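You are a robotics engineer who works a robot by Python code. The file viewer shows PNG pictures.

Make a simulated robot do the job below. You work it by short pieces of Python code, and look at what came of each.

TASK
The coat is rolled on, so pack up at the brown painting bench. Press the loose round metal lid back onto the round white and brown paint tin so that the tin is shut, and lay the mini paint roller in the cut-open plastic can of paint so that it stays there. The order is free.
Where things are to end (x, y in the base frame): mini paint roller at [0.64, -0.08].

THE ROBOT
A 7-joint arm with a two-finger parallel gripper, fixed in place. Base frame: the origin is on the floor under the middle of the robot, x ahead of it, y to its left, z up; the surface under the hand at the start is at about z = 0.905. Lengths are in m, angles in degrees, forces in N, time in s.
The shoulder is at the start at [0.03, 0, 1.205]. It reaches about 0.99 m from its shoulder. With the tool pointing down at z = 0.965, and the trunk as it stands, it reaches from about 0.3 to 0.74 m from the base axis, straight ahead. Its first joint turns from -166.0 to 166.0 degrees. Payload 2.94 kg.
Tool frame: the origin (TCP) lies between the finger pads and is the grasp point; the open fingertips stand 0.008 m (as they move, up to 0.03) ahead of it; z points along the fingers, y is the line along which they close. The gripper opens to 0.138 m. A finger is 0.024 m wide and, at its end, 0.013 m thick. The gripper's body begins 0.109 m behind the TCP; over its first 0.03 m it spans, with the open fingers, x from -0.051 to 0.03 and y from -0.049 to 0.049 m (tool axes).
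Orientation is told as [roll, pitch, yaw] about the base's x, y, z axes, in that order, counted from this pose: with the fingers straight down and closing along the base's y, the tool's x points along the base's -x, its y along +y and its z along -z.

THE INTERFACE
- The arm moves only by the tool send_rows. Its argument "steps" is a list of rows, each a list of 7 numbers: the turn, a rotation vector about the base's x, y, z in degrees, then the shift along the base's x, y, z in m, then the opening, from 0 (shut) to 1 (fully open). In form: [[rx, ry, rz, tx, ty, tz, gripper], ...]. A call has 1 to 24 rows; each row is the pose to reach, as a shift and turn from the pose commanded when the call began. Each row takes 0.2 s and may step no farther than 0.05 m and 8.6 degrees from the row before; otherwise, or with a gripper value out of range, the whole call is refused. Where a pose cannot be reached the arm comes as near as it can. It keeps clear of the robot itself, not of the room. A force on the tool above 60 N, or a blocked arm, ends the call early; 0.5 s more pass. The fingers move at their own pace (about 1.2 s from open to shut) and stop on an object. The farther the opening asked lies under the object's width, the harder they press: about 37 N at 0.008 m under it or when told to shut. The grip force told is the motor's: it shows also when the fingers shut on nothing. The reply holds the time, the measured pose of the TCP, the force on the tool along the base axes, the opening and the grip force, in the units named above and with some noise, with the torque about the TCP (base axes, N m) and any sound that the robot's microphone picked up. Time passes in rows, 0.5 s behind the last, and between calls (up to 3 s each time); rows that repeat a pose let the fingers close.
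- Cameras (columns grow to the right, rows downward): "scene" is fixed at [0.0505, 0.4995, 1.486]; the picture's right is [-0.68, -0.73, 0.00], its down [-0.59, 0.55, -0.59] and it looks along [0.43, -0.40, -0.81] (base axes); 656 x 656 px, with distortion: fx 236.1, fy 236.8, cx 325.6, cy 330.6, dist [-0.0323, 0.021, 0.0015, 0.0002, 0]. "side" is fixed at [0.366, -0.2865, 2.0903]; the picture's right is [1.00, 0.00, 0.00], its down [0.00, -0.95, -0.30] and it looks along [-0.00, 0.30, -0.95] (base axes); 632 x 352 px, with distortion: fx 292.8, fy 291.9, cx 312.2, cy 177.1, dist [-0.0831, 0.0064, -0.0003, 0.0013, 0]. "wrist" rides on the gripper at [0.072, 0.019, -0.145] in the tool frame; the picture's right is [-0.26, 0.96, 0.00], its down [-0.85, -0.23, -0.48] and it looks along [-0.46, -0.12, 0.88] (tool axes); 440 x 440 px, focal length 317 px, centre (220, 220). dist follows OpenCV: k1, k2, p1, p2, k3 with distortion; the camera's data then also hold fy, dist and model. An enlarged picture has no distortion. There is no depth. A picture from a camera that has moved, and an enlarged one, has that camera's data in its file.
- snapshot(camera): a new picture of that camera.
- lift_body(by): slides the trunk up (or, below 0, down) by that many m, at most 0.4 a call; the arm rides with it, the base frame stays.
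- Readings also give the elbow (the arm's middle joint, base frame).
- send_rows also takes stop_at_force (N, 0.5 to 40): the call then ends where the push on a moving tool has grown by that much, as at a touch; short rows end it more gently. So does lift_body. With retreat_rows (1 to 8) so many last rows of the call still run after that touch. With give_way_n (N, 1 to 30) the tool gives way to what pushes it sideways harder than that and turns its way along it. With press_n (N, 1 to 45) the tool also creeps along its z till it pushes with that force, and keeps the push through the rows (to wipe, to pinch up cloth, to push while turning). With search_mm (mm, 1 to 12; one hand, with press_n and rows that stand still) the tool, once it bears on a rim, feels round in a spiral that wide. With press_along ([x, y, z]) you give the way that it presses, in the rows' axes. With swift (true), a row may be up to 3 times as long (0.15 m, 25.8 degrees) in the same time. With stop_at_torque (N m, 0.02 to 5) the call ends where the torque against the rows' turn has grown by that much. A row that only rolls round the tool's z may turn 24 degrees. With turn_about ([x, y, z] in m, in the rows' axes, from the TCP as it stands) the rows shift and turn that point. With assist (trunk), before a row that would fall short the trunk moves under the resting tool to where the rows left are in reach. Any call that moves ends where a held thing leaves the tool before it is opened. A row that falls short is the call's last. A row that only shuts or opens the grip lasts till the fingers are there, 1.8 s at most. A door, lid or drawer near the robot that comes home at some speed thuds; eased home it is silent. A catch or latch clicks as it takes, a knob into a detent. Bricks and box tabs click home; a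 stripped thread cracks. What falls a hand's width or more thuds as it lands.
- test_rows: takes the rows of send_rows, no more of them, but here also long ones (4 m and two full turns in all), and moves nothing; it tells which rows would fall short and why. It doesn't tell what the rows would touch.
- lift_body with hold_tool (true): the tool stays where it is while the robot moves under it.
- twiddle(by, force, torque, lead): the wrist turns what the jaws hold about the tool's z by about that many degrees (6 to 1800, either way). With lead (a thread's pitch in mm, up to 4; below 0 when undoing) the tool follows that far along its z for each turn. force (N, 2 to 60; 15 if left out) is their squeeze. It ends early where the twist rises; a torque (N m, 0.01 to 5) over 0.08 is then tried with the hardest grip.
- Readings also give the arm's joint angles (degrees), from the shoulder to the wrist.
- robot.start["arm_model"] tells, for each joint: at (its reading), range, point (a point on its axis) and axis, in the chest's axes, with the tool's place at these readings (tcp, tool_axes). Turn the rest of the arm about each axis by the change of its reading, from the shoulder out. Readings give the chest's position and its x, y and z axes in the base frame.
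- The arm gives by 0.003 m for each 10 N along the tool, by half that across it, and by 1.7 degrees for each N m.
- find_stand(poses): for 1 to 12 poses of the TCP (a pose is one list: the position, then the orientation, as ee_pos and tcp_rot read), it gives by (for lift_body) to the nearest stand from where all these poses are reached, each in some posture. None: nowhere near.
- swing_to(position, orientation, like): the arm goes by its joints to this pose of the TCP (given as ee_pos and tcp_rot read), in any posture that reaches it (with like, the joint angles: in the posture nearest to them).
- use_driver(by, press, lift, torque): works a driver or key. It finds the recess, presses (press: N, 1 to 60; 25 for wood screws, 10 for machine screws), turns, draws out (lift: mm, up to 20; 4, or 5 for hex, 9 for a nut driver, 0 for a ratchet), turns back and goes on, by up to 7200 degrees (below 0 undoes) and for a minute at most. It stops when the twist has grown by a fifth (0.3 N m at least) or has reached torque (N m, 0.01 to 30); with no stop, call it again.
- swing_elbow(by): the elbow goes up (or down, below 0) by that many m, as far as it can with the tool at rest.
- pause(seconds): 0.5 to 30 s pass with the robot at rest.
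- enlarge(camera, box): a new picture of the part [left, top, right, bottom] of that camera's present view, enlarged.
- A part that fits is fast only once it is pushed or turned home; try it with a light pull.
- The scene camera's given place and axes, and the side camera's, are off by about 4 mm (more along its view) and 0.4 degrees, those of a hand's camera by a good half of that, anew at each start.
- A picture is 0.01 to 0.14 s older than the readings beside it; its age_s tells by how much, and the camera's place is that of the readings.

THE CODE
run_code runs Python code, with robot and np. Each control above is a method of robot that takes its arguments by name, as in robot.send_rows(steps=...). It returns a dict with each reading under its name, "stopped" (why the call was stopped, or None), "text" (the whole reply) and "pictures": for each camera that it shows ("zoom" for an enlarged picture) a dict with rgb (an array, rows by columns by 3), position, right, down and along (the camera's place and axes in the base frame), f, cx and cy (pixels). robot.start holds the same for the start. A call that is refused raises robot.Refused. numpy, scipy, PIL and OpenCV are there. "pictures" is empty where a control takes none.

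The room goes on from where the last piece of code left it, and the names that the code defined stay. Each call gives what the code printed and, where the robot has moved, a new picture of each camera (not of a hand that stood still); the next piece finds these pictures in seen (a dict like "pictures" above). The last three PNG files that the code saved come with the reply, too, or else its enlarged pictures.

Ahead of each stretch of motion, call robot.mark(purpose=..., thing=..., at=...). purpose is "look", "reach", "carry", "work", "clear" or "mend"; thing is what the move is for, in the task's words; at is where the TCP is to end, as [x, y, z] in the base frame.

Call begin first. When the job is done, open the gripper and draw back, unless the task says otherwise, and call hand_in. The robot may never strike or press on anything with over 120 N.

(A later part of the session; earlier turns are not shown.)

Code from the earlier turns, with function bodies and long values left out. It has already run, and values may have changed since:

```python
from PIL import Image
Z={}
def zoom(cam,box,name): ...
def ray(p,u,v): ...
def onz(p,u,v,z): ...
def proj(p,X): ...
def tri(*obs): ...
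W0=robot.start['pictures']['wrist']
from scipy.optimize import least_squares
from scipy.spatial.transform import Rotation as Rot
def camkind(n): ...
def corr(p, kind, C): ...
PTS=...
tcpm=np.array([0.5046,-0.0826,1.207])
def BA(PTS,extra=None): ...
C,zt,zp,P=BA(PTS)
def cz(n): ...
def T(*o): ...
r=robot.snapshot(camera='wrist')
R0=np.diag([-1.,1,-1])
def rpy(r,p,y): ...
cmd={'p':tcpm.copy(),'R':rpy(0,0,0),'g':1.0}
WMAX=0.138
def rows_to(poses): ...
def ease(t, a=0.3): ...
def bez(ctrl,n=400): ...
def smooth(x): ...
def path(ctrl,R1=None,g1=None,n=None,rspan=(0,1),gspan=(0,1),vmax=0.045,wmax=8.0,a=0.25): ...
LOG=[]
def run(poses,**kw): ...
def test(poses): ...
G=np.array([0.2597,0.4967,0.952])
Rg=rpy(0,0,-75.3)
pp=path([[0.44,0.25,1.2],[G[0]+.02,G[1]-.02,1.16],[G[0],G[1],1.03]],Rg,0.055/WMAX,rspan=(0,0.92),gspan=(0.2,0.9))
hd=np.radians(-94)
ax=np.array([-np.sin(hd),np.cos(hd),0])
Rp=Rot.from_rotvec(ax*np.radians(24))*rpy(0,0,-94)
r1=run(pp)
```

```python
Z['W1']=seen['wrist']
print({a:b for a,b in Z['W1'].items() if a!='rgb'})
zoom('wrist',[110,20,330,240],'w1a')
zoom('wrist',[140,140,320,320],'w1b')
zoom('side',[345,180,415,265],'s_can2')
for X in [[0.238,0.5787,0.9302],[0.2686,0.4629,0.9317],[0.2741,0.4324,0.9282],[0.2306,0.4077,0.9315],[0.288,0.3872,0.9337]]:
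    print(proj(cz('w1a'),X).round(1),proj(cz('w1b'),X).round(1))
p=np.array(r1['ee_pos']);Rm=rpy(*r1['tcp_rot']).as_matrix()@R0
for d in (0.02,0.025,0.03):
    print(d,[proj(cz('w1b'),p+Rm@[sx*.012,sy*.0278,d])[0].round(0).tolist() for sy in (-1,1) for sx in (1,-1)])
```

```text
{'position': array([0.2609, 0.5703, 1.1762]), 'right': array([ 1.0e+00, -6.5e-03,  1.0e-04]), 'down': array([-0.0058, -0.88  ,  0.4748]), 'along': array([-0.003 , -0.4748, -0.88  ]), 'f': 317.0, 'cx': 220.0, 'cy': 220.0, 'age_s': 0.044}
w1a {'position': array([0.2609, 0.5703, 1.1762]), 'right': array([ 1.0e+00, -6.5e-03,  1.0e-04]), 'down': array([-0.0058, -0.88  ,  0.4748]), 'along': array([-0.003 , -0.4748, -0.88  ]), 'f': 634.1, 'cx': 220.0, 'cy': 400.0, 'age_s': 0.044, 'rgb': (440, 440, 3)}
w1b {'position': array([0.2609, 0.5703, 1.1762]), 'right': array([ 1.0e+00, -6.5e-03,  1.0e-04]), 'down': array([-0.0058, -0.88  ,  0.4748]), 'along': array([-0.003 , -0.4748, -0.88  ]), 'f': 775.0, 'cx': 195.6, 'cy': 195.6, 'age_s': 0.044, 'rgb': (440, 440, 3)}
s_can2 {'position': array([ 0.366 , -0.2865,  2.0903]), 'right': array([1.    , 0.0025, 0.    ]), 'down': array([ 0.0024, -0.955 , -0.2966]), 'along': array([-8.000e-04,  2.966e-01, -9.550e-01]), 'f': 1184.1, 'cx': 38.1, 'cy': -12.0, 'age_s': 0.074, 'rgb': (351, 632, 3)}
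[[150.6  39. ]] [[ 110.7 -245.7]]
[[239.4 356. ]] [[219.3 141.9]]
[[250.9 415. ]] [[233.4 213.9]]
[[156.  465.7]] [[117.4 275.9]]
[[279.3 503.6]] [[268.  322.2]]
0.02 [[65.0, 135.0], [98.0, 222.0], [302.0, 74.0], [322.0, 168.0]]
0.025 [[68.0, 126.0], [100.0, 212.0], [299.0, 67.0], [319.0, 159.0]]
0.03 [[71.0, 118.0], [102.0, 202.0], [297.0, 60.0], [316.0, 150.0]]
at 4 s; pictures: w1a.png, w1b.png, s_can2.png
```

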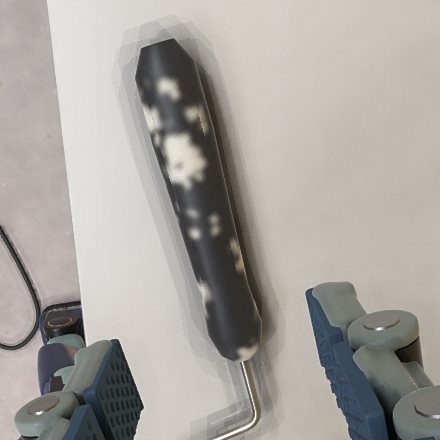

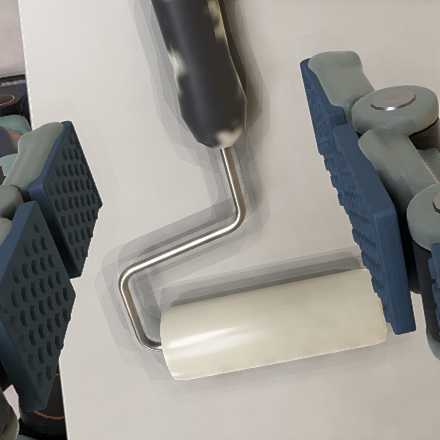

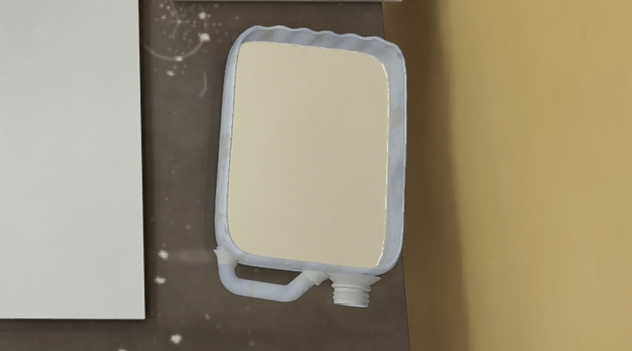

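```python
PTS.update({
'hend':[('s_rol',258,65),('c_rol',88,603),('w1a',157,43)],
'hfront':[('s_rol',291,188),('c_rol',305,314),('w1b',224,146)],
'b1':[('s_rol',296,225),('c_rol',355,256),('w1b',239,219)],
'b2':[('s_rol',241,249),('c_rol',472,291),('w1b',124,279)],
'blob':[('s_rol',265,96),('c_rol',155,505),('w1a',182,157)],
'rc':[('s_rol',313,271),('c_rol',422,158),('w1b',272,324)],
})
C,zt,zp,P=BA(PTS)
for n in ['hend','hfront','b1','b2','blob','rc','lid']: print(n,P[n].round(4))
pc=cz('w1a')
for l,r_ in [((136,78),(195,66)),((155,175),(218,160)),((180,243),(236,230)),((198,290),(251,278)),((209,335),(263,320))]:
    a=onz(pc,*l,0.931);b=onz(pc,*r_,0.931);print(((a+b)/2).round(4),np.linalg.norm(a-b).round(4))
zoom('side',[355,182,405,206],'s_can3')
zoom('scene',[298,220,343,272],'c_can3')
```

```text
A s_tin [-0.1  0.4]; A c_tin [ 0.3 -0.1]; A w_lid [ 0.4 -0. ]; B s_tin [0.4 0.3]; B c_tin [0.2 0.1]; B w_lid [-0.2  0.2]; B s_can [-0.3 -1.4]; C s_tin [ 0.  -0.1]; C c_tin [-1.1 -0. ]; C w_lid [-0.7 -0.3]; D1 s_can [0.2 0.1]; D1 c_tin [0.7 0. ]; D1 w_lid [0.4 0.1]; D2 s_can [0.2 0.1]; D2 c_tin [-0.2  0.2]; D2 w_lid [-0.2 -0.1]; E c_can [-0.4  0.1]; E w_pan [-0.4 -0.2]; E2 c_can [ 1.2 -0.1]; E2 w_pan [0.6 0.1]; E2 s_fing [ 0.5 -0.3]; F c_can [0.5 0.2]; F w_pan [0.5 0.5]; G s_far [0.4 0.3]; G c_far [0.  0.2]; H s_far [-0.1 -0.6]; H c_far [ 0.1 -0.1]; I s_mid [ 0.4 -0.7]; I c_mid [0.3 0.1]; J s_mid [ 0.1 -0.2]; J c_mid [0.1 0. ]; K s_mid [-0.2  0.2]; K c_mid [-0.2 -0.1]; L s_mid [-0.2  0.2]; L c_mid [-0.2 -0.1]; M s_mid [-0.6  0.8]; M c_mid [-0.6 -0.2]; N s_mid [ 0.5 -0.5]; N c_mid [0.6 0.2]; lid s_lid [-0.3  0.1]; lid c_lid [-0.2 -0.1]; Lm c_fing [-1.4 -0.4]; Lm w_tin [-0.2 -0.4]; Lp c_fing [0.6 0.3]; Lp w_tin [0.3 0.3]; Rm w_pan [-0.1 -0.1]; Rm c_fing [ 0.1 -0.1]; Rp w_pan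 [ 0. -0.]; hend s_rol [-0.5  1.1]; hend c_rol [-0.4 -0.4]; hend w1a [-0.3 -0.3]; hfront s_rol [-0.4  0.6]; hfront c_rol [-0.5  0.3]; hfront w1b [0.1 0.3]; b1 s_rol [ 1.  -2.6]; b1 c_rol [ 1.4 -0.3]; b1 w1b [-0.1 -0.5]; b2 s_rol [0.2 0.2]; b2 c_rol [-0.2 -0.9]; b2 w1b [-0.8 -0.5]; blob s_rol [-0.1  0.1]; blob c_rol [-0.4  0.9]; blob w1a [0.4 0.9]; rc s_rol [-0.3  0.1]; rc c_rol [0.  0.2]; rc w1b [0.3 0.1]; 
cost 15.043771984577461 zt 0.9049023947521438 zp 0.9195739404900497
scene [-0.07 -0.1  -0.14] [-4.9 -4.   5.9]
side [-0.4   0.24 -0.12] [ 0.8  0.3 -0.8]
wrist [0.   0.01 0.11] [-0.1 -3.   0.6]
hend [0.2399 0.5773 0.9301]
hfront [0.27   0.4612 0.9323]
b1 [0.2757 0.4317 0.9307]
b2 [0.2325 0.4066 0.932 ]
blob [0.2477 0.542  0.9393]
rc [0.2893 0.3863 0.9341]
lid [ 0.3307 -0.3414  0.9067]
[0.2425 0.5686 0.931 ] 0.0206
[0.2486 0.5376 0.931 ] 0.0236
[0.256  0.5125 0.931 ] 0.022
[0.2622 0.4937 0.931 ] 0.0216
[0.2668 0.4752 0.931 ] 0.0231
s_can3 {'position': array([ 0.366 , -0.2865,  2.0903]), 'right': array([1.    , 0.0025, 0.    ]), 'down': array([ 0.0024, -0.955 , -0.2966]), 'along': array([-8.000e-04,  2.966e-01, -9.550e-01]), 'f': 3653.4, 'cx': -535.2, 'cy': -37.8, 'age_s': 0.074, 'rgb': (351, 632, 3)}
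c_can3 {'position': array([0.0505, 0.4995, 1.486 ]), 'right': array([-0.684 , -0.7295,  0.    ]), 'down': array([-0.5879,  0.5512, -0.592 ]), 'along': array([ 0.4319, -0.4049, -0.8059]), 'f': 2940.7, 'cx': 391.9, 'cy': 1386.1, 'age_s': 0.042, 'rgb': (656, 656, 3)}
at 4 s; pictures: s_can3.png, c_can3.png
```

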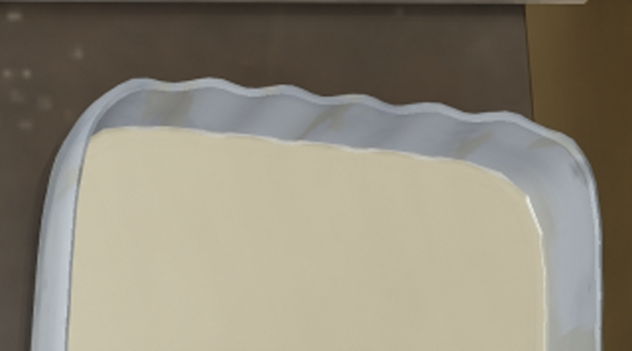

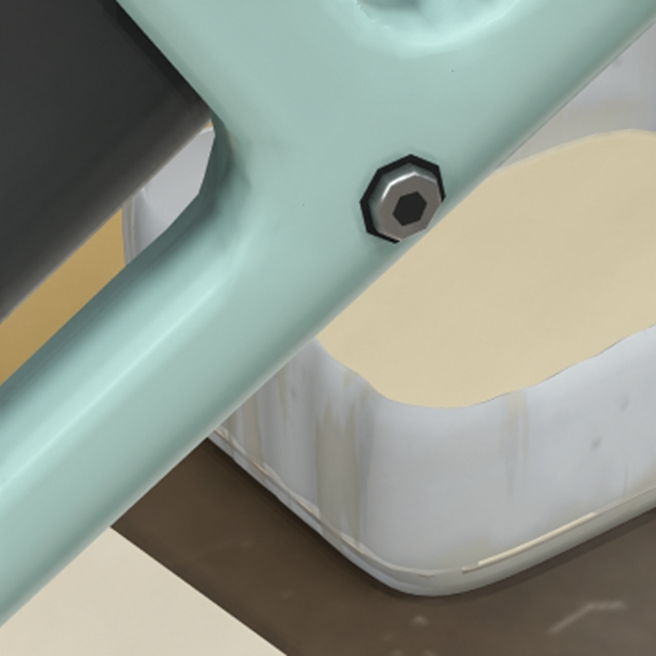

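```python
G=np.array([0.2606,0.4962,0.9525])
pp=path([G],None,0.045/WMAX,n=5)
pp+=[(G,Rg,0.010/WMAX)]
r2=run(pp)
zoom('wrist',[130,40,330,330],'w2a')
zoom('scene',[225,355,335,465],'c2a')
```

```text
time_s: 6.3
ee_pos: [0.2613, 0.4955, 0.953]
tcp_rot: [-0.1, 0.0, -75.2]
force: [-0.7, -0.1, 0.1]
moment: [-0.01, -0.03, 0.0]
grip_width: 0.0208
gripper_force: 34.7
joint angles: [-59.3, 43.6, 8.0, 90.7, -7.5, 46.3, 145.6]
elbow: [0.1661, 0.2346, 1.4418]
joints allow a turn about the tool's z of: [70.0, -350.0]
trunk travel left (down, up): [-0.425, 0.029]
chest position: [0.001, 0.0003, 1.2051]
chest axes: [[1.0, 0.0, 0.0], [0.0, 1.0, 0.0], [0.0, 0.0, 1.0]]
cmd [0.2606 0.4962 0.9525] err mm [ 0.7 -0.7  0.5]
w2a {'position': array([0.2629, 0.5707, 1.0968]), 'right': array([ 1.    , -0.008 , -0.0031]), 'down': array([-0.0056, -0.8793,  0.4762]), 'along': array([-0.0066, -0.4762, -0.8793]), 'f': 481.0, 'cx': 204.8, 'cy': 273.1, 'age_s': 0.015, 'rgb': (440, 440, 3)}
c2a {'position': array([0.0505, 0.4995, 1.486 ]), 'right': array([-0.684 , -0.7295,  0.    ]), 'down': array([-0.5879,  0.5512, -0.592 ]), 'along': array([ 0.4319, -0.4049, -0.8059]), 'f': 1394.9, 'cx': 600.3, 'cy': -143.2, 'age_s': 0.079, 'rgb': (656, 656, 3)}
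at 6 s; pictures: scene, wrist, side, w2a.png, c2a.png
```

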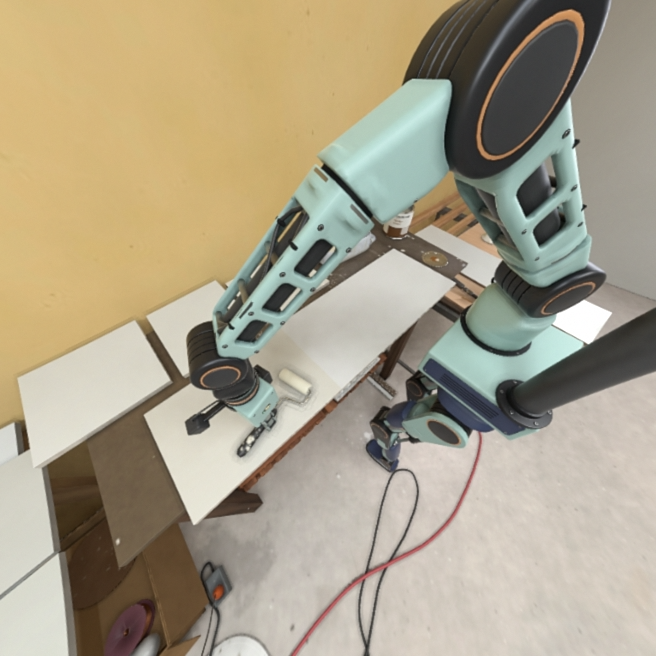

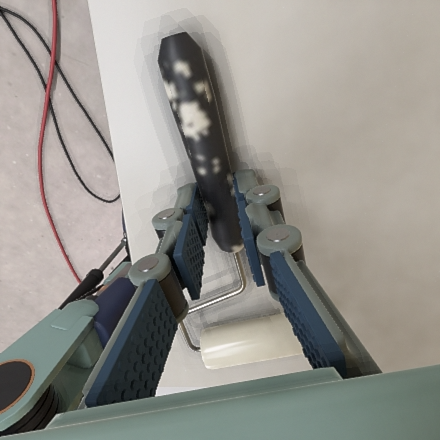

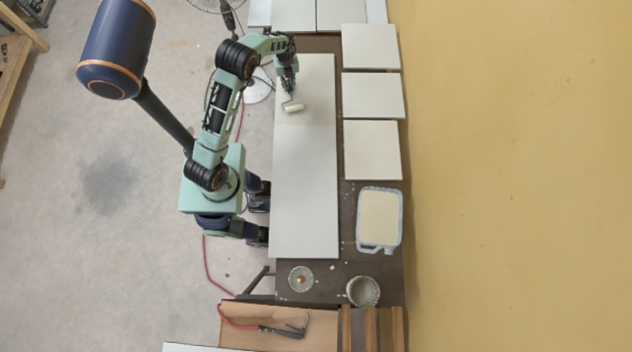

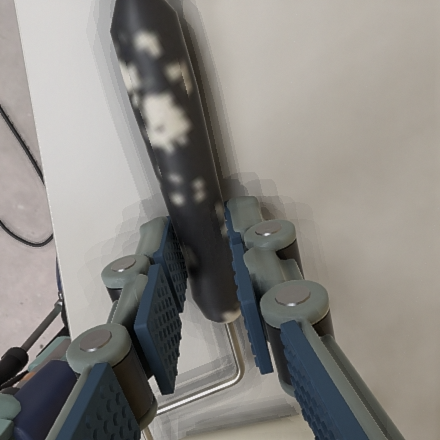

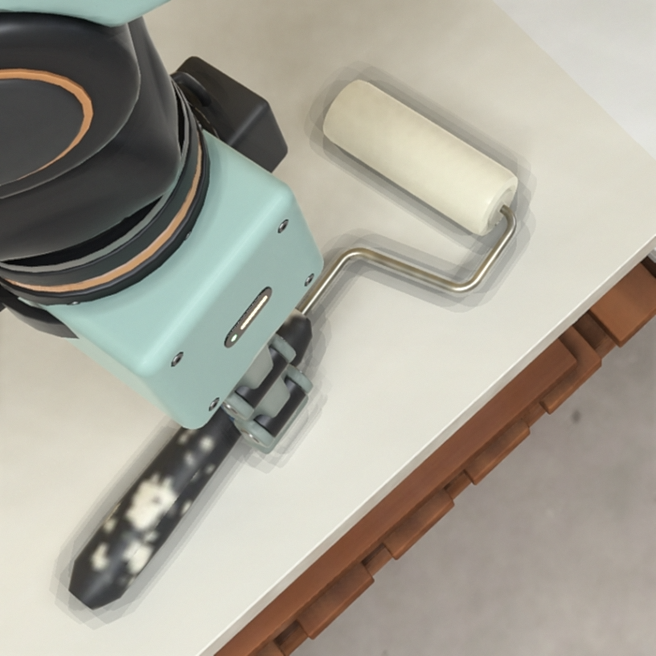

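```python
for a,b in zip([(210,79),(287,86),(358,95),(430,102),(505,112)],[(209,288),(209,322),(209,357),(210,391),(210,424)]):
    print(T(('s_can3',*a),('w_pan',*b)))
# rim outline fit as rounded rectangle in the three views
obs={'c_can':[(97,245),(140,219),(200,193),(260,168),(320,147),(390,125),(430,137),(490,178),(540,208),(570,235),(555,260),(500,288),(430,318),(350,358),(270,382),(235,372),(200,341),(165,315),(115,278)],
'w_can':[(393,283),(330,302),(260,313),(190,322),(130,328),(100,317),(85,280),(68,220),(56,165),(62,138),(100,120),(160,111),(220,102),(290,92),(350,86),(385,95),(396,120),(398,190),(400,250)],
's_can2':[(250,27),(300,29),(350,35),(395,43),(405,70),(406,130),(405,200),(402,250),(390,270),(370,275),(300,268),(245,260),(229,240),(230,160),(235,80),(240,40)]}
def sd(q,x):
    cx,cy,yaw,a,b,r=x[:6]; c,s_=np.cos(yaw),np.sin(yaw)
    d=q[:2]-[cx,cy]; l=np.abs([c*d[0]+s_*d[1],-s_*d[0]+c*d[1]])-[a-r,b-r]
    return np.linalg.norm(np.maximum(l,0))+min(l.max(),0)-r
CZ={n:cz(n) for n in obs}
f=lambda x:[sd(onz(CZ[n],u,v,x[6]),x) for n in obs for u,v in obs[n]]
s=least_squares(f,[.634,-.1,-.07,.08,.108,.025,.982],loss='soft_l1',f_scale=.001,x_scale=.01)
print(s.x.round(4),np.degrees(s.x[2]),np.std(s.fun)); CAN=s.x
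pobs={'c_can':[(160,306),(270,260),(350,227),(385,221),(420,232),(460,260),(500,287)],'w_can':[(378,200),(378,235),(365,252),(310,262),(250,270),(150,283),(120,278),(100,245),(72,135)],'s_can2':[(260,41),(340,50),(380,58),(388,90),(387,200),(380,262),(300,260),(240,250)]}
f=lambda x:[sd(onz(CZ[n],u,v,x[2]),[CAN[0],CAN[1],CAN[2],x[0],x[1],x[3]]) for n in pobs for u,v in pobs[n]]
s=least_squares(f,[.078,.105,.922,.02],loss='soft_l1',f_scale=.001,x_scale=.01);print(s.x.round(4),np.std(s.fun))
```

```text
(array([0.6215, 0.0315, 0.9048]), [0.0009, 0.0009])
(array([0.6479, 0.0296, 0.9015]), [0.0014, 0.0014])
(array([0.6691, 0.024 , 0.9119]), [0.0012, 0.0012])
(array([0.6905, 0.0194, 0.9212]), [0.0011, 0.0011])
(array([0.7134, 0.0148, 0.927 ]), [0.0009, 0.0009])
[ 0.6356 -0.1036 -0.1064  0.0818  0.1107  0.0279  0.9784] -6.09419584407433 0.0015986838417037955
[0.0817 0.1096 0.9209 0.0273] 0.0025616960205363725
at 6 s; pictures: none, as the robot has not moved
```

```python
cyaw=np.degrees(CAN[2]); cc=np.array([CAN[0],CAN[1],0]); eu=rpy(0,0,cyaw).apply([1,0,0]); ev=rpy(0,0,cyaw).apply([0,1,0])
th=24.3
Rp=rpy(0,th,cyaw-90)
# roller points in the hand's frame (x toward the sleeve, z up), from the TCP
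head=np.array([0.1127,0,-0.0189]); hend=np.array([-0.0846,0,-0.0225]); hcon=np.array([-0.061,0,-0.0334])
rimp=cc+ev*CAN[4]+[0,0,0.979]
PL=rimp-Rp.apply(hcon)
print('place',PL.round(4),'head',(PL+Rp.apply(head)).round(4),'end',(PL+Rp.apply(hend)).round(4),'mid',(PL+Rp.apply((head+hend)/2)).round(4))
pre=PL+[0,0,0.055]
pp=path([G+[0,0,0.17],[0.50,0.33,1.14],pre+[0,0.03,0.13],pre],Rp,None,rspan=(0.15,0.92),vmax=0.042)
print(len(pp))
for p,R,g in pp:
    h=p+R.apply(head); l=h-cc
    print(p.round(3),'head u,v,zlow',round(l@eu,3),round(l@ev,3),round(h[2]-.015,3))
test(pp+[(PL,Rp,cmd['g'])])
```

```text
place [ 0.64   -0.0625  0.9843] head [ 0.6299 -0.1569  0.9207] end [0.6492 0.0233 0.9986] mid [ 0.6396 -0.0668  0.9597]
24
[0.261 0.496 0.958] head u,v,zlow -0.396 0.451 0.924
[0.262 0.495 0.973] head u,v,zlow -0.395 0.45 0.939
[0.267 0.491 0.997] head u,v,zlow -0.389 0.447 0.963
[0.28  0.481 1.024] head u,v,zlow -0.375 0.438 0.99
[0.3   0.463 1.05 ] head u,v,zlow -0.353 0.422 1.016
[0.325 0.44  1.071] head u,v,zlow -0.329 0.402 1.034
[0.351 0.413 1.087] head u,v,zlow -0.303 0.378 1.047
[0.376 0.385 1.099] head u,v,zlow -0.277 0.352 1.056
[0.402 0.355 1.109] head u,v,zlow -0.251 0.325 1.063
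[0.427 0.324 1.116] head u,v,zlow -0.226 0.297 1.067
[0.451 0.292 1.122] head u,v,zlow -0.202 0.269 1.069
[0.474 0.26  1.126] head u,v,zlow -0.178 0.239 1.071
[0.496 0.226 1.128] head u,v,zlow -0.154 0.209 1.07
[0.518 0.192 1.13 ] head u,v,zlow -0.132 0.179 1.068
[0.539 0.158 1.129] head u,v,zlow -0.11 0.148 1.065
[0.559 0.123 1.127] head u,v,zlow -0.089 0.116 1.06
[0.578 0.088 1.123] head u,v,zlow -0.069 0.084 1.054
[0.596 0.052 1.117] head u,v,zlow -0.05 0.052 1.044
[0.612 0.017 1.107] head u,v,zlow -0.033 0.02 1.032
[ 0.625 -0.015  1.094] head u,v,zlow -0.019 -0.008 1.016
[ 0.634 -0.04   1.076] head u,v,zlow -0.008 -0.032 0.998
[ 0.639 -0.055  1.058] head u,v,zlow -0.002 -0.046 0.98
[ 0.64  -0.061  1.044] head u,v,zlow -0.0 -0.052 0.966
[ 0.64  -0.063  1.039] head u,v,zlow 0.0 -0.054 0.961
Traceback (most recent call last):
  File "code16", line 16, in <module>
    test(pp+[(PL,Rp,cmd['g'])])
    ~~~~^^^^^^^^^^^^^^^^^^^^^^^
  File "code10", line 42, in test
    r=robot.test_rows(steps=rows_to(poses)); print(r['text']); return r
Refused: the rows must be a list of 1 to 24 entries
at 6 s; pictures: none, as the robot has not moved
```

```python
th=24.0; Rp=rpy(0,th,cyaw-90); hcon=np.array([-0.063,0,-0.0334]); PL=rimp-Rp.apply(hcon); pre=PL+[0,0,0.045]
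pp=path([G+[0,0,0.17],[0.50,0.33,1.13],pre+[0,0.03,0.13],pre],Rp,None,rspan=(0.15,0.92),vmax=0.044)
t=test(pp); t2=test([(pre,Rp,cmd['g']),(PL,Rp,cmd['g'])])
if 'every row' in t['text']:
    robot.mark(purpose='carry',thing='mini paint roller',at=[round(float(x),3) for x in PL])
    r3=run(pp)
    zoom('side',[345,180,415,265],'s3a')
    zoom('scene',[292,200,382,290],'c3a')
    zoom('wrist',[80,0,380,300],'w3a')
```

```text
every row is in reach
every row is in reach
time_s: 11.2
ee_pos: [0.639, -0.0642, 1.0304]
tcp_rot: [0.2, 23.9, -95.9]
force: [0.7, 0.1, -1.7]
moment: [0.04, -0.03, -0.01]
grip_width: 0.0208
gripper_force: 35.2
joint angles: [17.7, 49.6, 2.7, 68.5, 23.4, 67.9, 69.9]
elbow: [0.313, -0.0909, 1.4118]
joints allow a turn about the tool's z of: [110.0, -280.0]
trunk travel left (down, up): [-0.425, 0.029]
chest position: [0.001, 0.0002, 1.2051]
chest axes: [[1.0, 0.0, 0.0], [0.0, 1.0, 0.0], [0.0, 0.0, 1.0]]
cmd [ 0.6398 -0.0643  1.0289] err mm [-0.8  0.1  1.5]
s3a {'position': array([ 0.366 , -0.2865,  2.0903]), 'right': array([1.    , 0.0025, 0.    ]), 'down': array([ 0.0024, -0.955 , -0.2966]), 'along': array([-8.000e-04,  2.966e-01, -9.550e-01]), 'f': 1184.1, 'cx': 38.1, 'cy': -12.0, 'age_s': 0.081, 'rgb': (351, 632, 3)}
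c3a {'position': array([0.0505, 0.4995, 1.486 ]), 'right': array([-0.684 , -0.7295,  0.    ]), 'down': array([-0.5879,  0.5512, -0.592 ]), 'along': array([ 0.4319, -0.4049, -0.8059]), 'f': 1698.8, 'cx': 244.9, 'cy': 947.9, 'age_s': 0.049, 'rgb': (656, 656, 3)}
w3a {'position': array([ 0.6588, -0.0597,  1.1926]), 'right': array([ 0.9359, -0.3368, -0.104 ]), 'down': array([-0.3286, -0.9403,  0.0884]), 'along': array([-0.1276, -0.0486, -0.9906]), 'f': 465.0, 'cx': 205.3, 'cy': 322.7, 'age_s': 0.018, 'rgb': (440, 440, 3)}
at 11 s; pictures: scene, wrist, side, s3a.png, c3a.png, w3a.png
```

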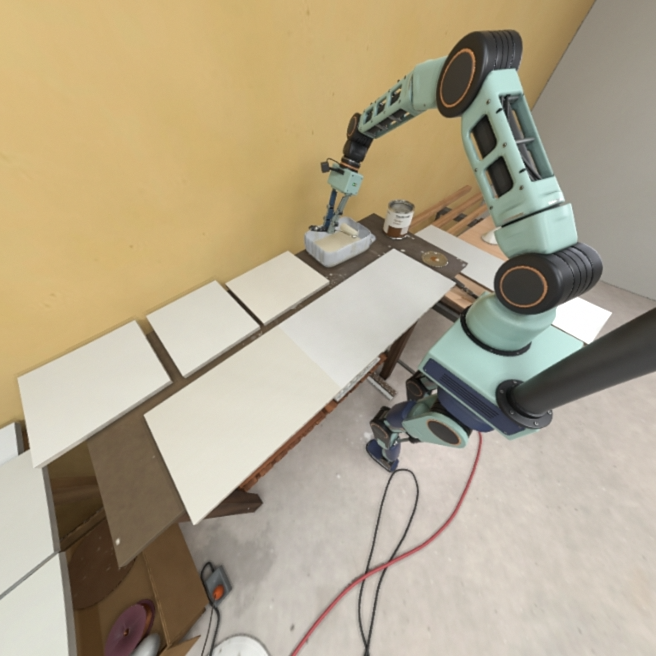

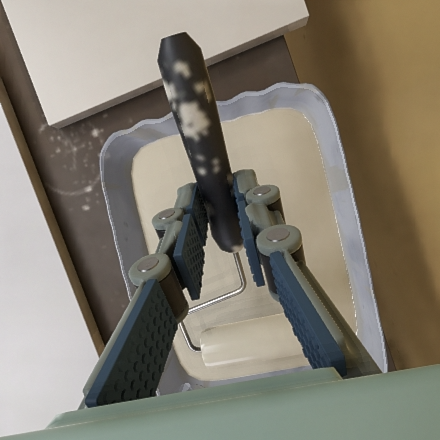

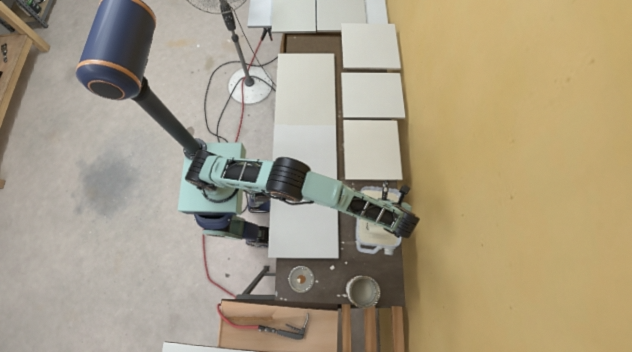

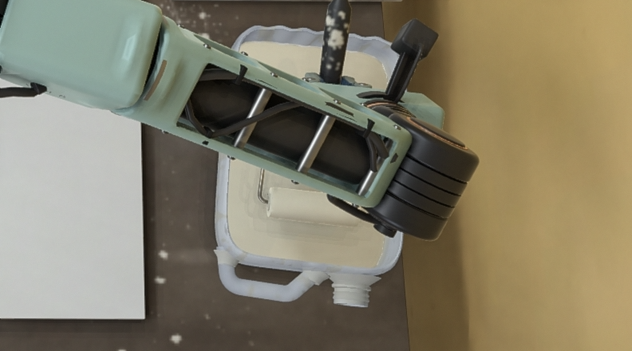

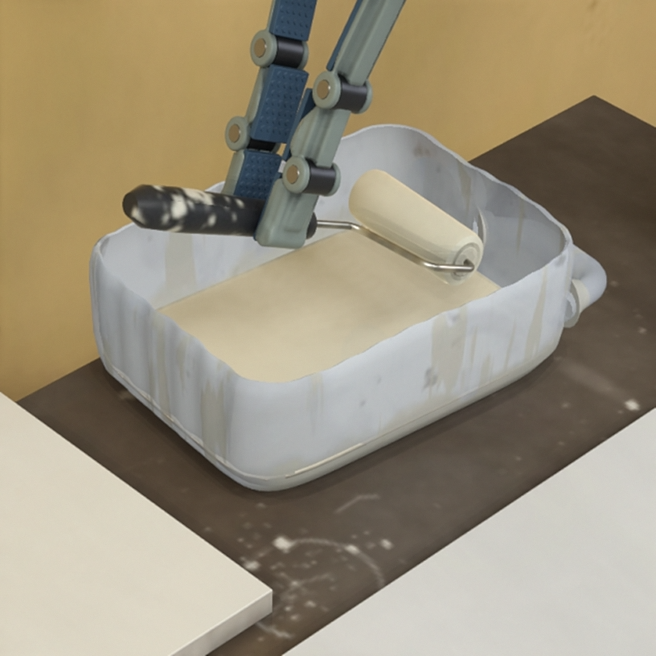

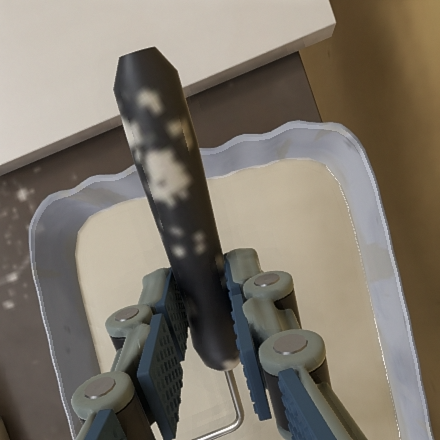

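```python
pw=cz('w3a')
for u,v in [(60,192),(82,190),(104,175),(128,172),(217,148),(236,138),(275,133),(302,121),(330,124)]:
    for z in (0.979,):
        X=onz(pw,u,v,z); l=X-cc; print((u,v),X.round(4),round(l@eu,4),round(l@ev,4), proj(cz('s_can3'),X).round(0),proj(cz('c3a'),X).round(0))
print('hend',T(('c3a',125,203),('w3a',137,52)), 'exp',(np.array(r3['ee_pos'])+Rp.apply(hend)).round(4))
print('head',T(('c3a',417,223),('s3a',318,206)), 'exp',(np.array(r3['ee_pos'])+Rp.apply(head)).round(4))
im=Image.fromarray(Z['c3a']['rgb'][200:420,70:290]).resize((880,880),Image.BICUBIC); im.save('t.png')
```

```text
(60, 192) [0.5889 0.0126 0.979 ] -0.0588 0.1107 [[156.  78.]] [[233. 373.]]
(82, 190) [0.5991 0.0097 0.979 ] -0.0483 0.1088 [[189.  88.]] [[223. 361.]]
(104, 175) [0.6113 0.0122 0.979 ] -0.0365 0.1126 [[227.  80.]] [[203. 352.]]
(128, 172) [0.6223 0.0094 0.979 ] -0.0252 0.111 [[263.  89.]] [[192. 340.]]
(217, 148) [0.6638 0.0044 0.979 ] 0.0166 0.1105 [[395. 105.]] [[145. 301.]]
(236, 138) [0.6731 0.0054 0.979 ] 0.0257 0.1124 [[425. 102.]] [[132. 294.]]
(275, 133) [0.6897 0.0011 0.979 ] 0.0427 0.1099 [[479. 115.]] [[117. 277.]]
(302, 121) [0.7022 0.0015 0.979 ] 0.0551 0.1117 [[518. 114.]] [[101. 267.]]
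(330, 124) [ 0.7129 -0.0041  0.979 ] 0.0663 0.1072 [[553. 132.]] [[ 96. 255.]]
hend (array([0.6502, 0.0228, 1.0445]), [0.0014, 0.0014]) exp [0.6482 0.0217 1.0443]
head (array([ 0.632 , -0.1611,  0.9695]), [0.0025, 0.0025]) exp [ 0.6289 -0.1589  0.9673]
at 11 s; pictures: t.png
```

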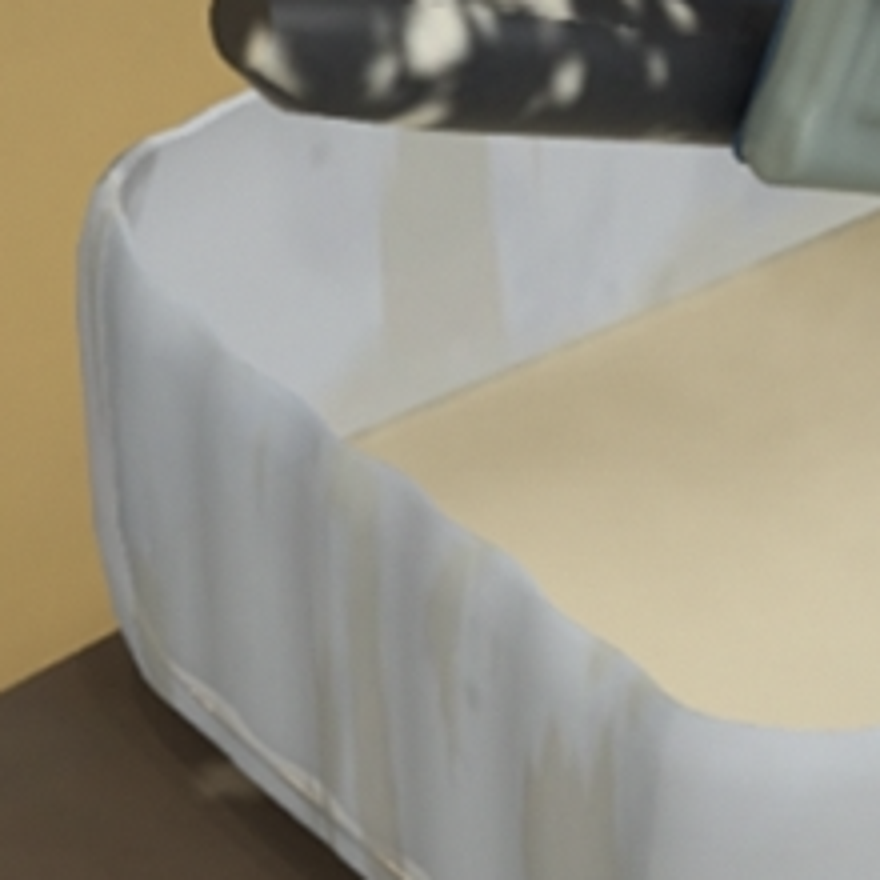

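```python
tgt=PL+[0.0005,0,-0.006]
pp=[(cmd['p']+(tgt-cmd['p'])*f,Rp,cmd['g']) for f in np.linspace(0,1,12)[1:]]
r4=run(pp,stop_at_force=2.5)
zoom('side',[345,180,415,265],'s4a')
zoom('scene',[292,200,382,290],'c4a')
zoom('wrist',[80,0,380,300],'w4a')
```

```text
time_s: 14.0
ee_pos: [0.6398, -0.0647, 0.9824]
tcp_rot: [0.1, 23.8, -95.9]
force: [1.0, 0.2, 0.9]
moment: [-0.13, 0.02, 0.0]
grip_width: 0.0208
gripper_force: 34.9
joint angles: [17.7, 53.3, 2.7, 69.4, 23.8, 63.6, 67.9]
elbow: [0.3247, -0.0935, 1.3935]
joints allow a turn about the tool's z of: [120.0, -280.0]
trunk travel left (down, up): [-0.425, 0.029]
chest position: [0.0009, 0.0003, 1.205]
chest axes: [[1.0, 0.0, 0.0001], [0.0, 1.0, 0.0], [-0.0001, 0.0, 1.0]]
stopped in row 11: the force on the tool changed by as much as was asked; the commanded pose now lies on the row's line, as far along as the tool got
cmd [ 0.6398 -0.0647  0.9824] err mm [0. 0. 0.]
s4a {'position': array([ 0.366 , -0.2865,  2.0903]), 'right': array([1.    , 0.0025, 0.    ]), 'down': array([ 0.0024, -0.955 , -0.2966]), 'along': array([-8.000e-04,  2.966e-01, -9.550e-01]), 'f': 1184.1, 'cx': 38.1, 'cy': -12.0, 'age_s': 0.066, 'rgb': (351, 632, 3)}
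c4a {'position': array([0.0505, 0.4995, 1.486 ]), 'right': array([-0.684 , -0.7295,  0.    ]), 'down': array([-0.5879,  0.5512, -0.592 ]), 'along': array([ 0.4319, -0.4049, -0.8059]), 'f': 1698.8, 'cx': 244.9, 'cy': 947.9, 'age_s': 0.034, 'rgb': (656, 656, 3)}
w4a {'position': array([ 0.6585, -0.0588,  1.1466]), 'right': array([ 0.9364, -0.3358, -0.102 ]), 'down': array([-0.3269, -0.9403,  0.0947]), 'along': array([-0.1277, -0.0553, -0.9903]), 'f': 465.0, 'cx': 205.3, 'cy': 322.7, 'age_s': 0.037, 'rgb': (440, 440, 3)}
at 14 s; pictures: scene, wrist, side, s4a.png, c4a.png, w4a.png
```

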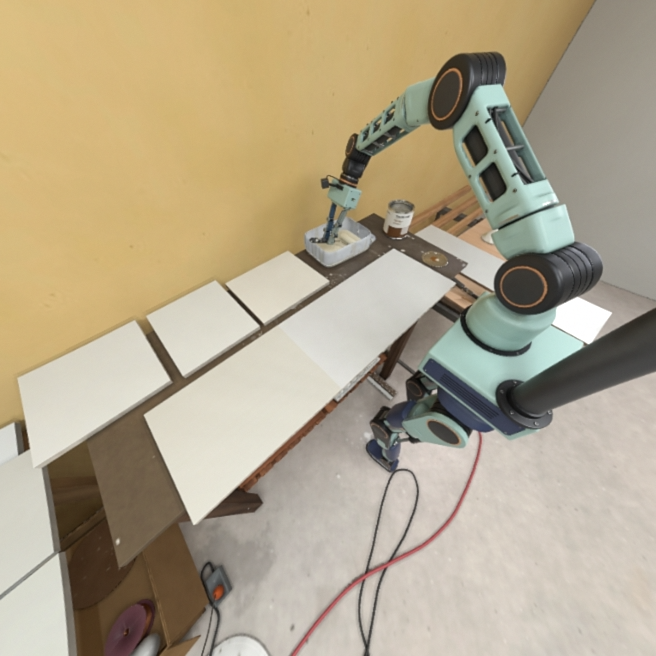

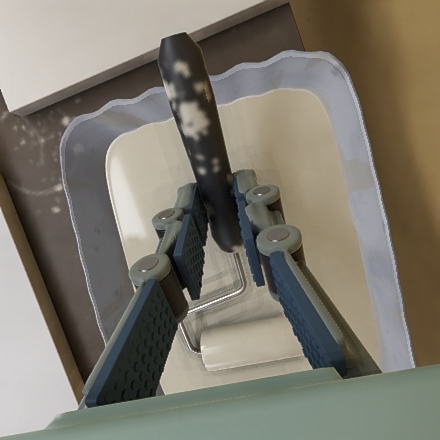

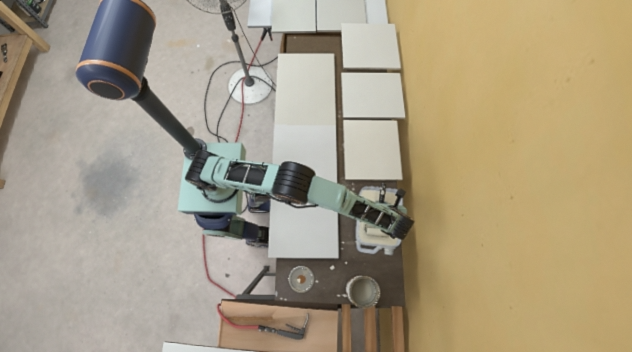

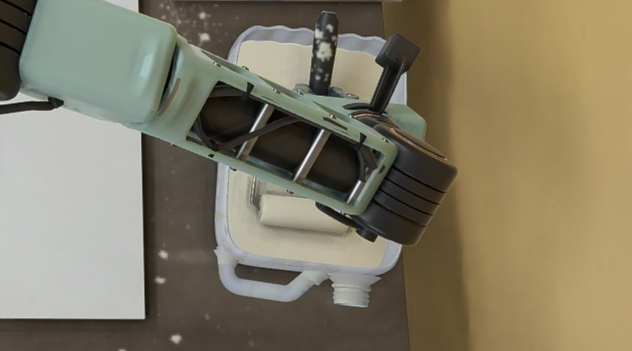

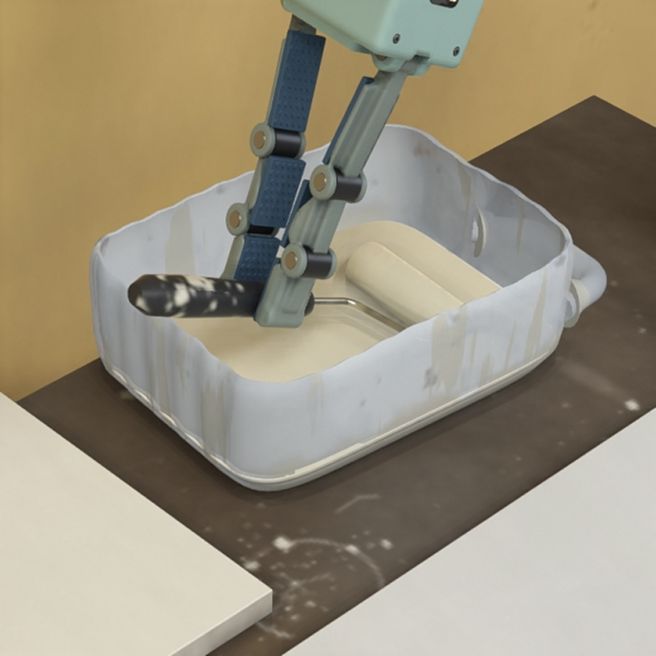

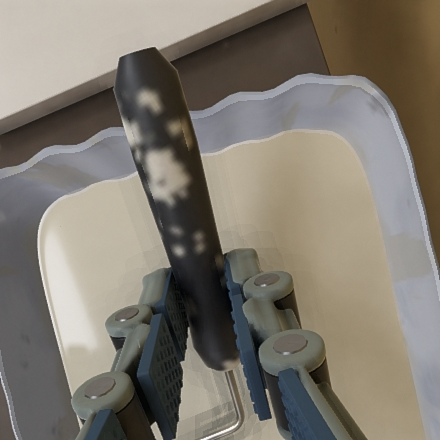

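```python
robot.mark(purpose='clear',thing='mini paint roller',at=[round(float(x),3) for x in cmd['p']])
r5=run([(cmd['p'],cmd['R'],0.05/WMAX)])
zoom('side',[345,180,415,265],'s5a')
zoom('scene',[292,200,382,290],'c5a')
zoom('wrist',[80,0,380,300],'w5a')
```

```text
time_s: 14.8
ee_pos: [0.64, -0.0648, 0.9823]
tcp_rot: [-0.3, 24.0, -96.0]
force: [-0.7, -0.5, 0.7]
mean force: [0.14, 0.15, 0.27]
moment: [-0.03, -0.01, 0.02]
grip_width: 0.0503
gripper_force: 0.1
joint angles: [17.8, 53.6, 2.8, 68.8, 23.9, 64.3, 68.1]
elbow: [0.3269, -0.0928, 1.3907]
joints allow a turn about the tool's z of: [120.0, -280.0]
trunk travel left (down, up): [-0.425, 0.029]
chest position: [0.001, 0.0003, 1.2051]
chest axes: [[1.0, 0.0, 0.0], [0.0, 1.0, 0.0], [0.0, 0.0, 1.0]]
cmd [ 0.6398 -0.0647  0.9824] err mm [ 0.2 -0.1 -0.1]
s5a {'position': array([ 0.366 , -0.2865,  2.0903]), 'right': array([1.    , 0.0025, 0.    ]), 'down': array([ 0.0024, -0.955 , -0.2966]), 'along': array([-8.000e-04,  2.966e-01, -9.550e-01]), 'f': 1184.1, 'cx': 38.1, 'cy': -12.0, 'age_s': 0.064, 'rgb': (351, 632, 3)}
c5a {'position': array([0.0505, 0.4995, 1.486 ]), 'right': array([-0.684 , -0.7295,  0.    ]), 'down': array([-0.5879,  0.5512, -0.592 ]), 'along': array([ 0.4319, -0.4049, -0.8059]), 'f': 1698.8, 'cx': 244.9, 'cy': 947.9, 'age_s': 0.062, 'rgb': (656, 656, 3)}
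w5a {'position': array([ 0.6603, -0.0607,  1.146 ]), 'right': array([ 0.9345, -0.3383, -0.1106]), 'down': array([-0.3296, -0.9398,  0.0899]), 'along': array([-0.1343, -0.0476, -0.9898]), 'f': 465.0, 'cx': 205.3, 'cy': 322.7, 'age_s': 0.043, 'rgb': (440, 440, 3)}
at 15 s; pictures: scene, wrist, side, s5a.png, c5a.png, w5a.png
```

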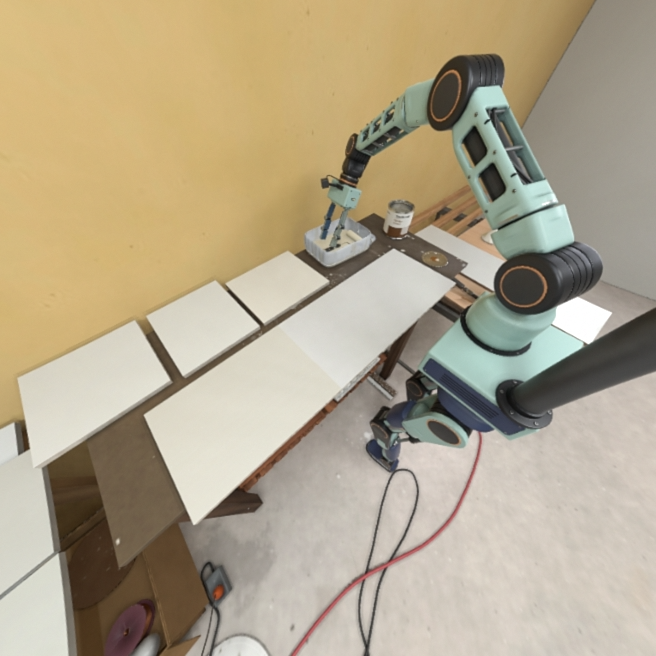

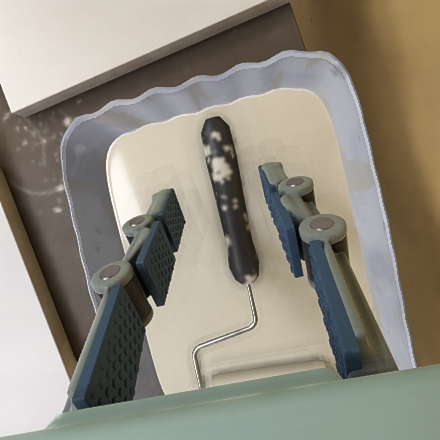

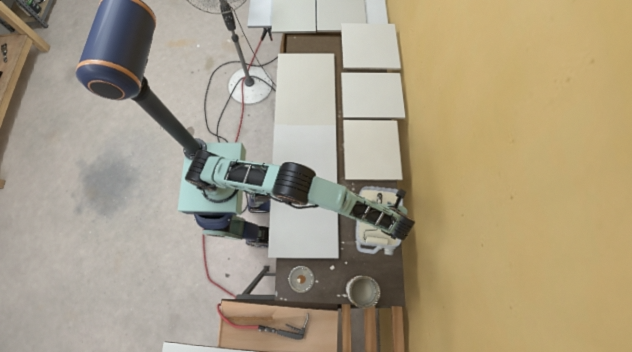

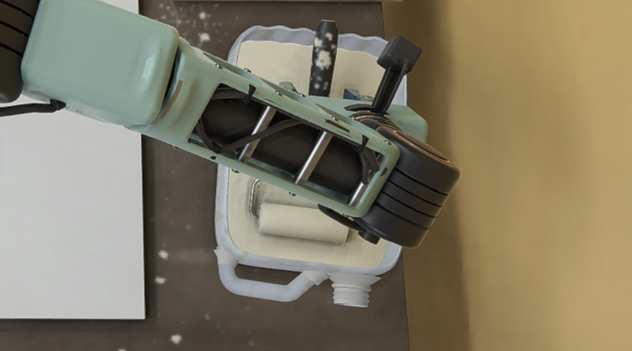

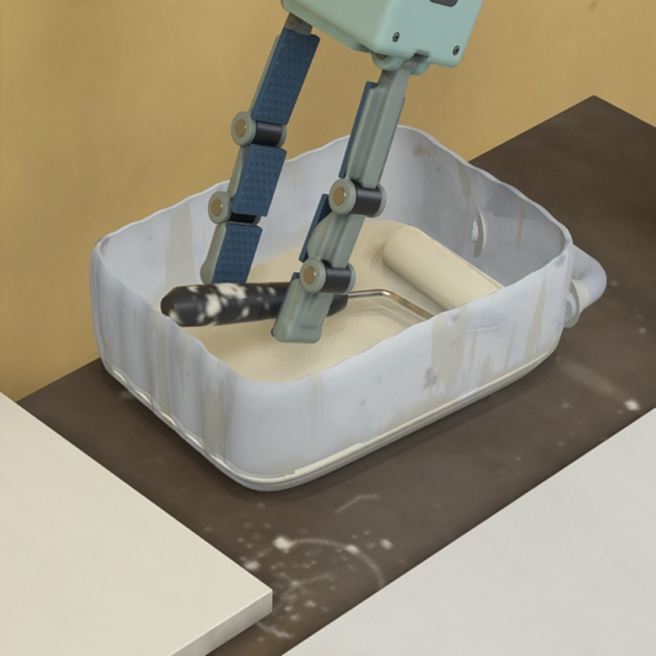

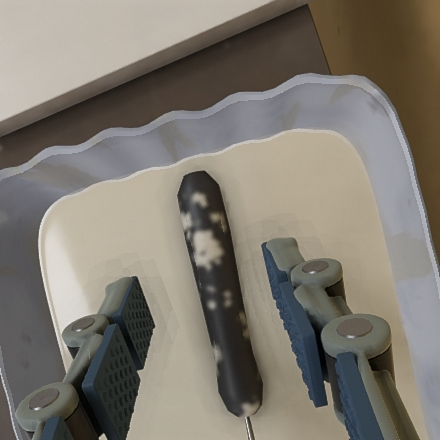

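```python
zoom('side',[345,180,415,265],'s6a')
zoom('scene',[292,200,382,290],'c6a')
zoom('wrist',[80,80,400,400],'w6a')
```

```text
s6a {'position': array([ 0.366 , -0.2865,  2.0903]), 'right': array([1.    , 0.0025, 0.    ]), 'down': array([ 0.0024, -0.955 , -0.2966]), 'along': array([-8.000e-04,  2.966e-01, -9.550e-01]), 'f': 1184.1, 'cx': 38.1, 'cy': -12.0, 'age_s': 0.081, 'rgb': (351, 632, 3)}
c6a {'position': array([0.0505, 0.4995, 1.486 ]), 'right': array([-0.684 , -0.7295,  0.    ]), 'down': array([-0.5879,  0.5512, -0.592 ]), 'along': array([ 0.4319, -0.4049, -0.8059]), 'f': 1698.8, 'cx': 244.9, 'cy': 947.9, 'age_s': 0.049, 'rgb': (656, 656, 3)}
w6a {'position': array([ 0.6603, -0.0607,  1.146 ]), 'right': array([ 0.9345, -0.3383, -0.1105]), 'down': array([-0.3296, -0.9398,  0.0899]), 'along': array([-0.1342, -0.0476, -0.9898]), 'f': 435.9, 'cx': 192.5, 'cy': 192.5, 'age_s': 0.018, 'rgb': (440, 440, 3)}
at 16 s; pictures: s6a.png, c6a.png, w6a.png
```

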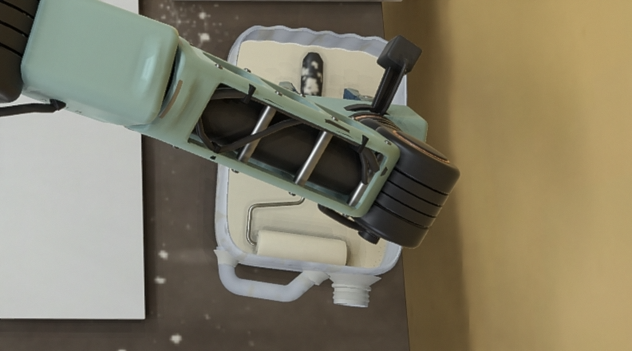

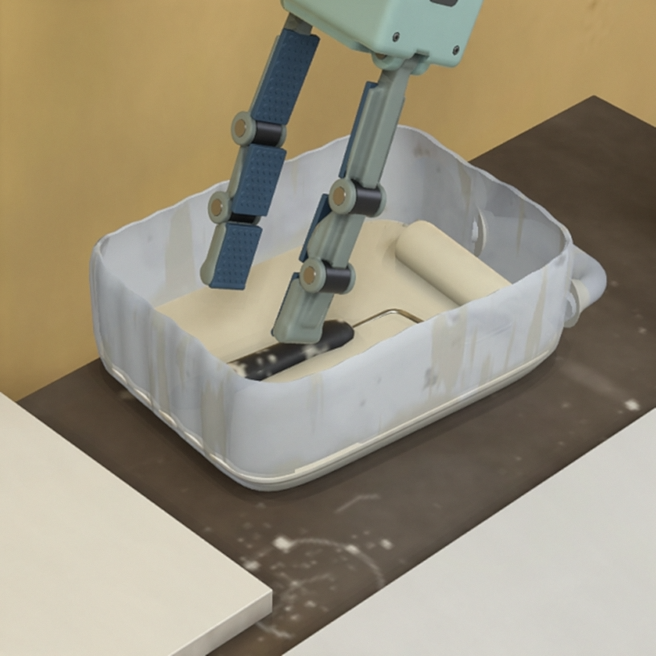

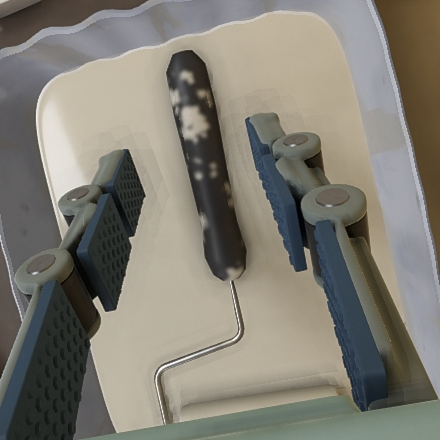

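```python
he=T(('s6a',313,53),('w6a',181,52)); hf=T(('c6a',353,327),('w6a',231,281)); print(he,hf)
hc=onz(cz('s6a'),302,248,0.921); he2=onz(cz('w6a'),181,52,0.918); print(hc,he2,(hc+he2)/2)
TIN=np.array([0.5535,-0.3797,1.0195]); LID=np.array([0.3307,-0.3414,0.911])
def wcam(p,R):
    M=R.as_matrix()@R0
    Ms=np.stack([W0['right'],W0['down'],W0['along']],1); Mt=R0@Ms
    Mw=M@Mt
    return {'position':p+M@[0.072,0.019,-0.1455],'right':Mw[:,0],'down':Mw[:,1],'along':Mw[:,2],'f':317.,'cx':220.,'cy':220.}
def circ(c,r,n=60):
    a=np.linspace(0,2*np.pi,n,endpoint=False); return np.array(c)+r*np.stack([np.cos(a),np.sin(a),0*a],1)
for p,y in [((0.56,-0.19,1.12),-85),((0.53,-0.23,1.12),-80),((0.51,-0.25,1.11),-75),((0.50,-0.26,1.10),-70),((0.48,-0.27,1.10),-65),((0.52,-0.26,1.12),-80)]:
    c=wcam(np.array(p),rpy(0,0,y)); q=proj(c,circ(TIN,.054)); l=proj(c,circ(LID,.05))
    print(p,y,'tin',q.min(0).round(),q.max(0).round(),'lid',l.min(0).round(),l.max(0).round())
```

```text
(array([ 6.499e-01, -9.000e-04,  9.247e-01]), [0.0003, 0.0003]) (array([ 0.6338, -0.1194,  0.9222]), [0.0006, 0.0006])
[ 0.62761879 -0.19458823  0.921     ] [0.64952725 0.00113967 0.918     ] [ 0.63857302 -0.09672428  0.9195    ]
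(0.56, -0.19, 1.12) -85 tin [196. 286.] [296. 359.] lid [ 39. 235.] [113. 294.]
(0.53, -0.23, 1.12) -80 tin [204. 252.] [311. 334.] lid [ 34. 192.] [114. 260.]
(0.51, -0.25, 1.11) -75 tin [210. 242.] [323. 330.] lid [ 29. 165.] [114. 240.]
(0.5, -0.26, 1.1) -70 tin [209. 243.] [327. 334.] lid [ 21. 146.] [111. 227.]
(0.48, -0.27, 1.1) -65 tin [221. 240.] [339. 331.] lid [ 30. 125.] [123. 211.]
(0.52, -0.26, 1.12) -80 tin [211. 223.] [323. 313.] lid [ 33. 168.] [116. 240.]
at 16 s; pictures: none, as the robot has not moved
```

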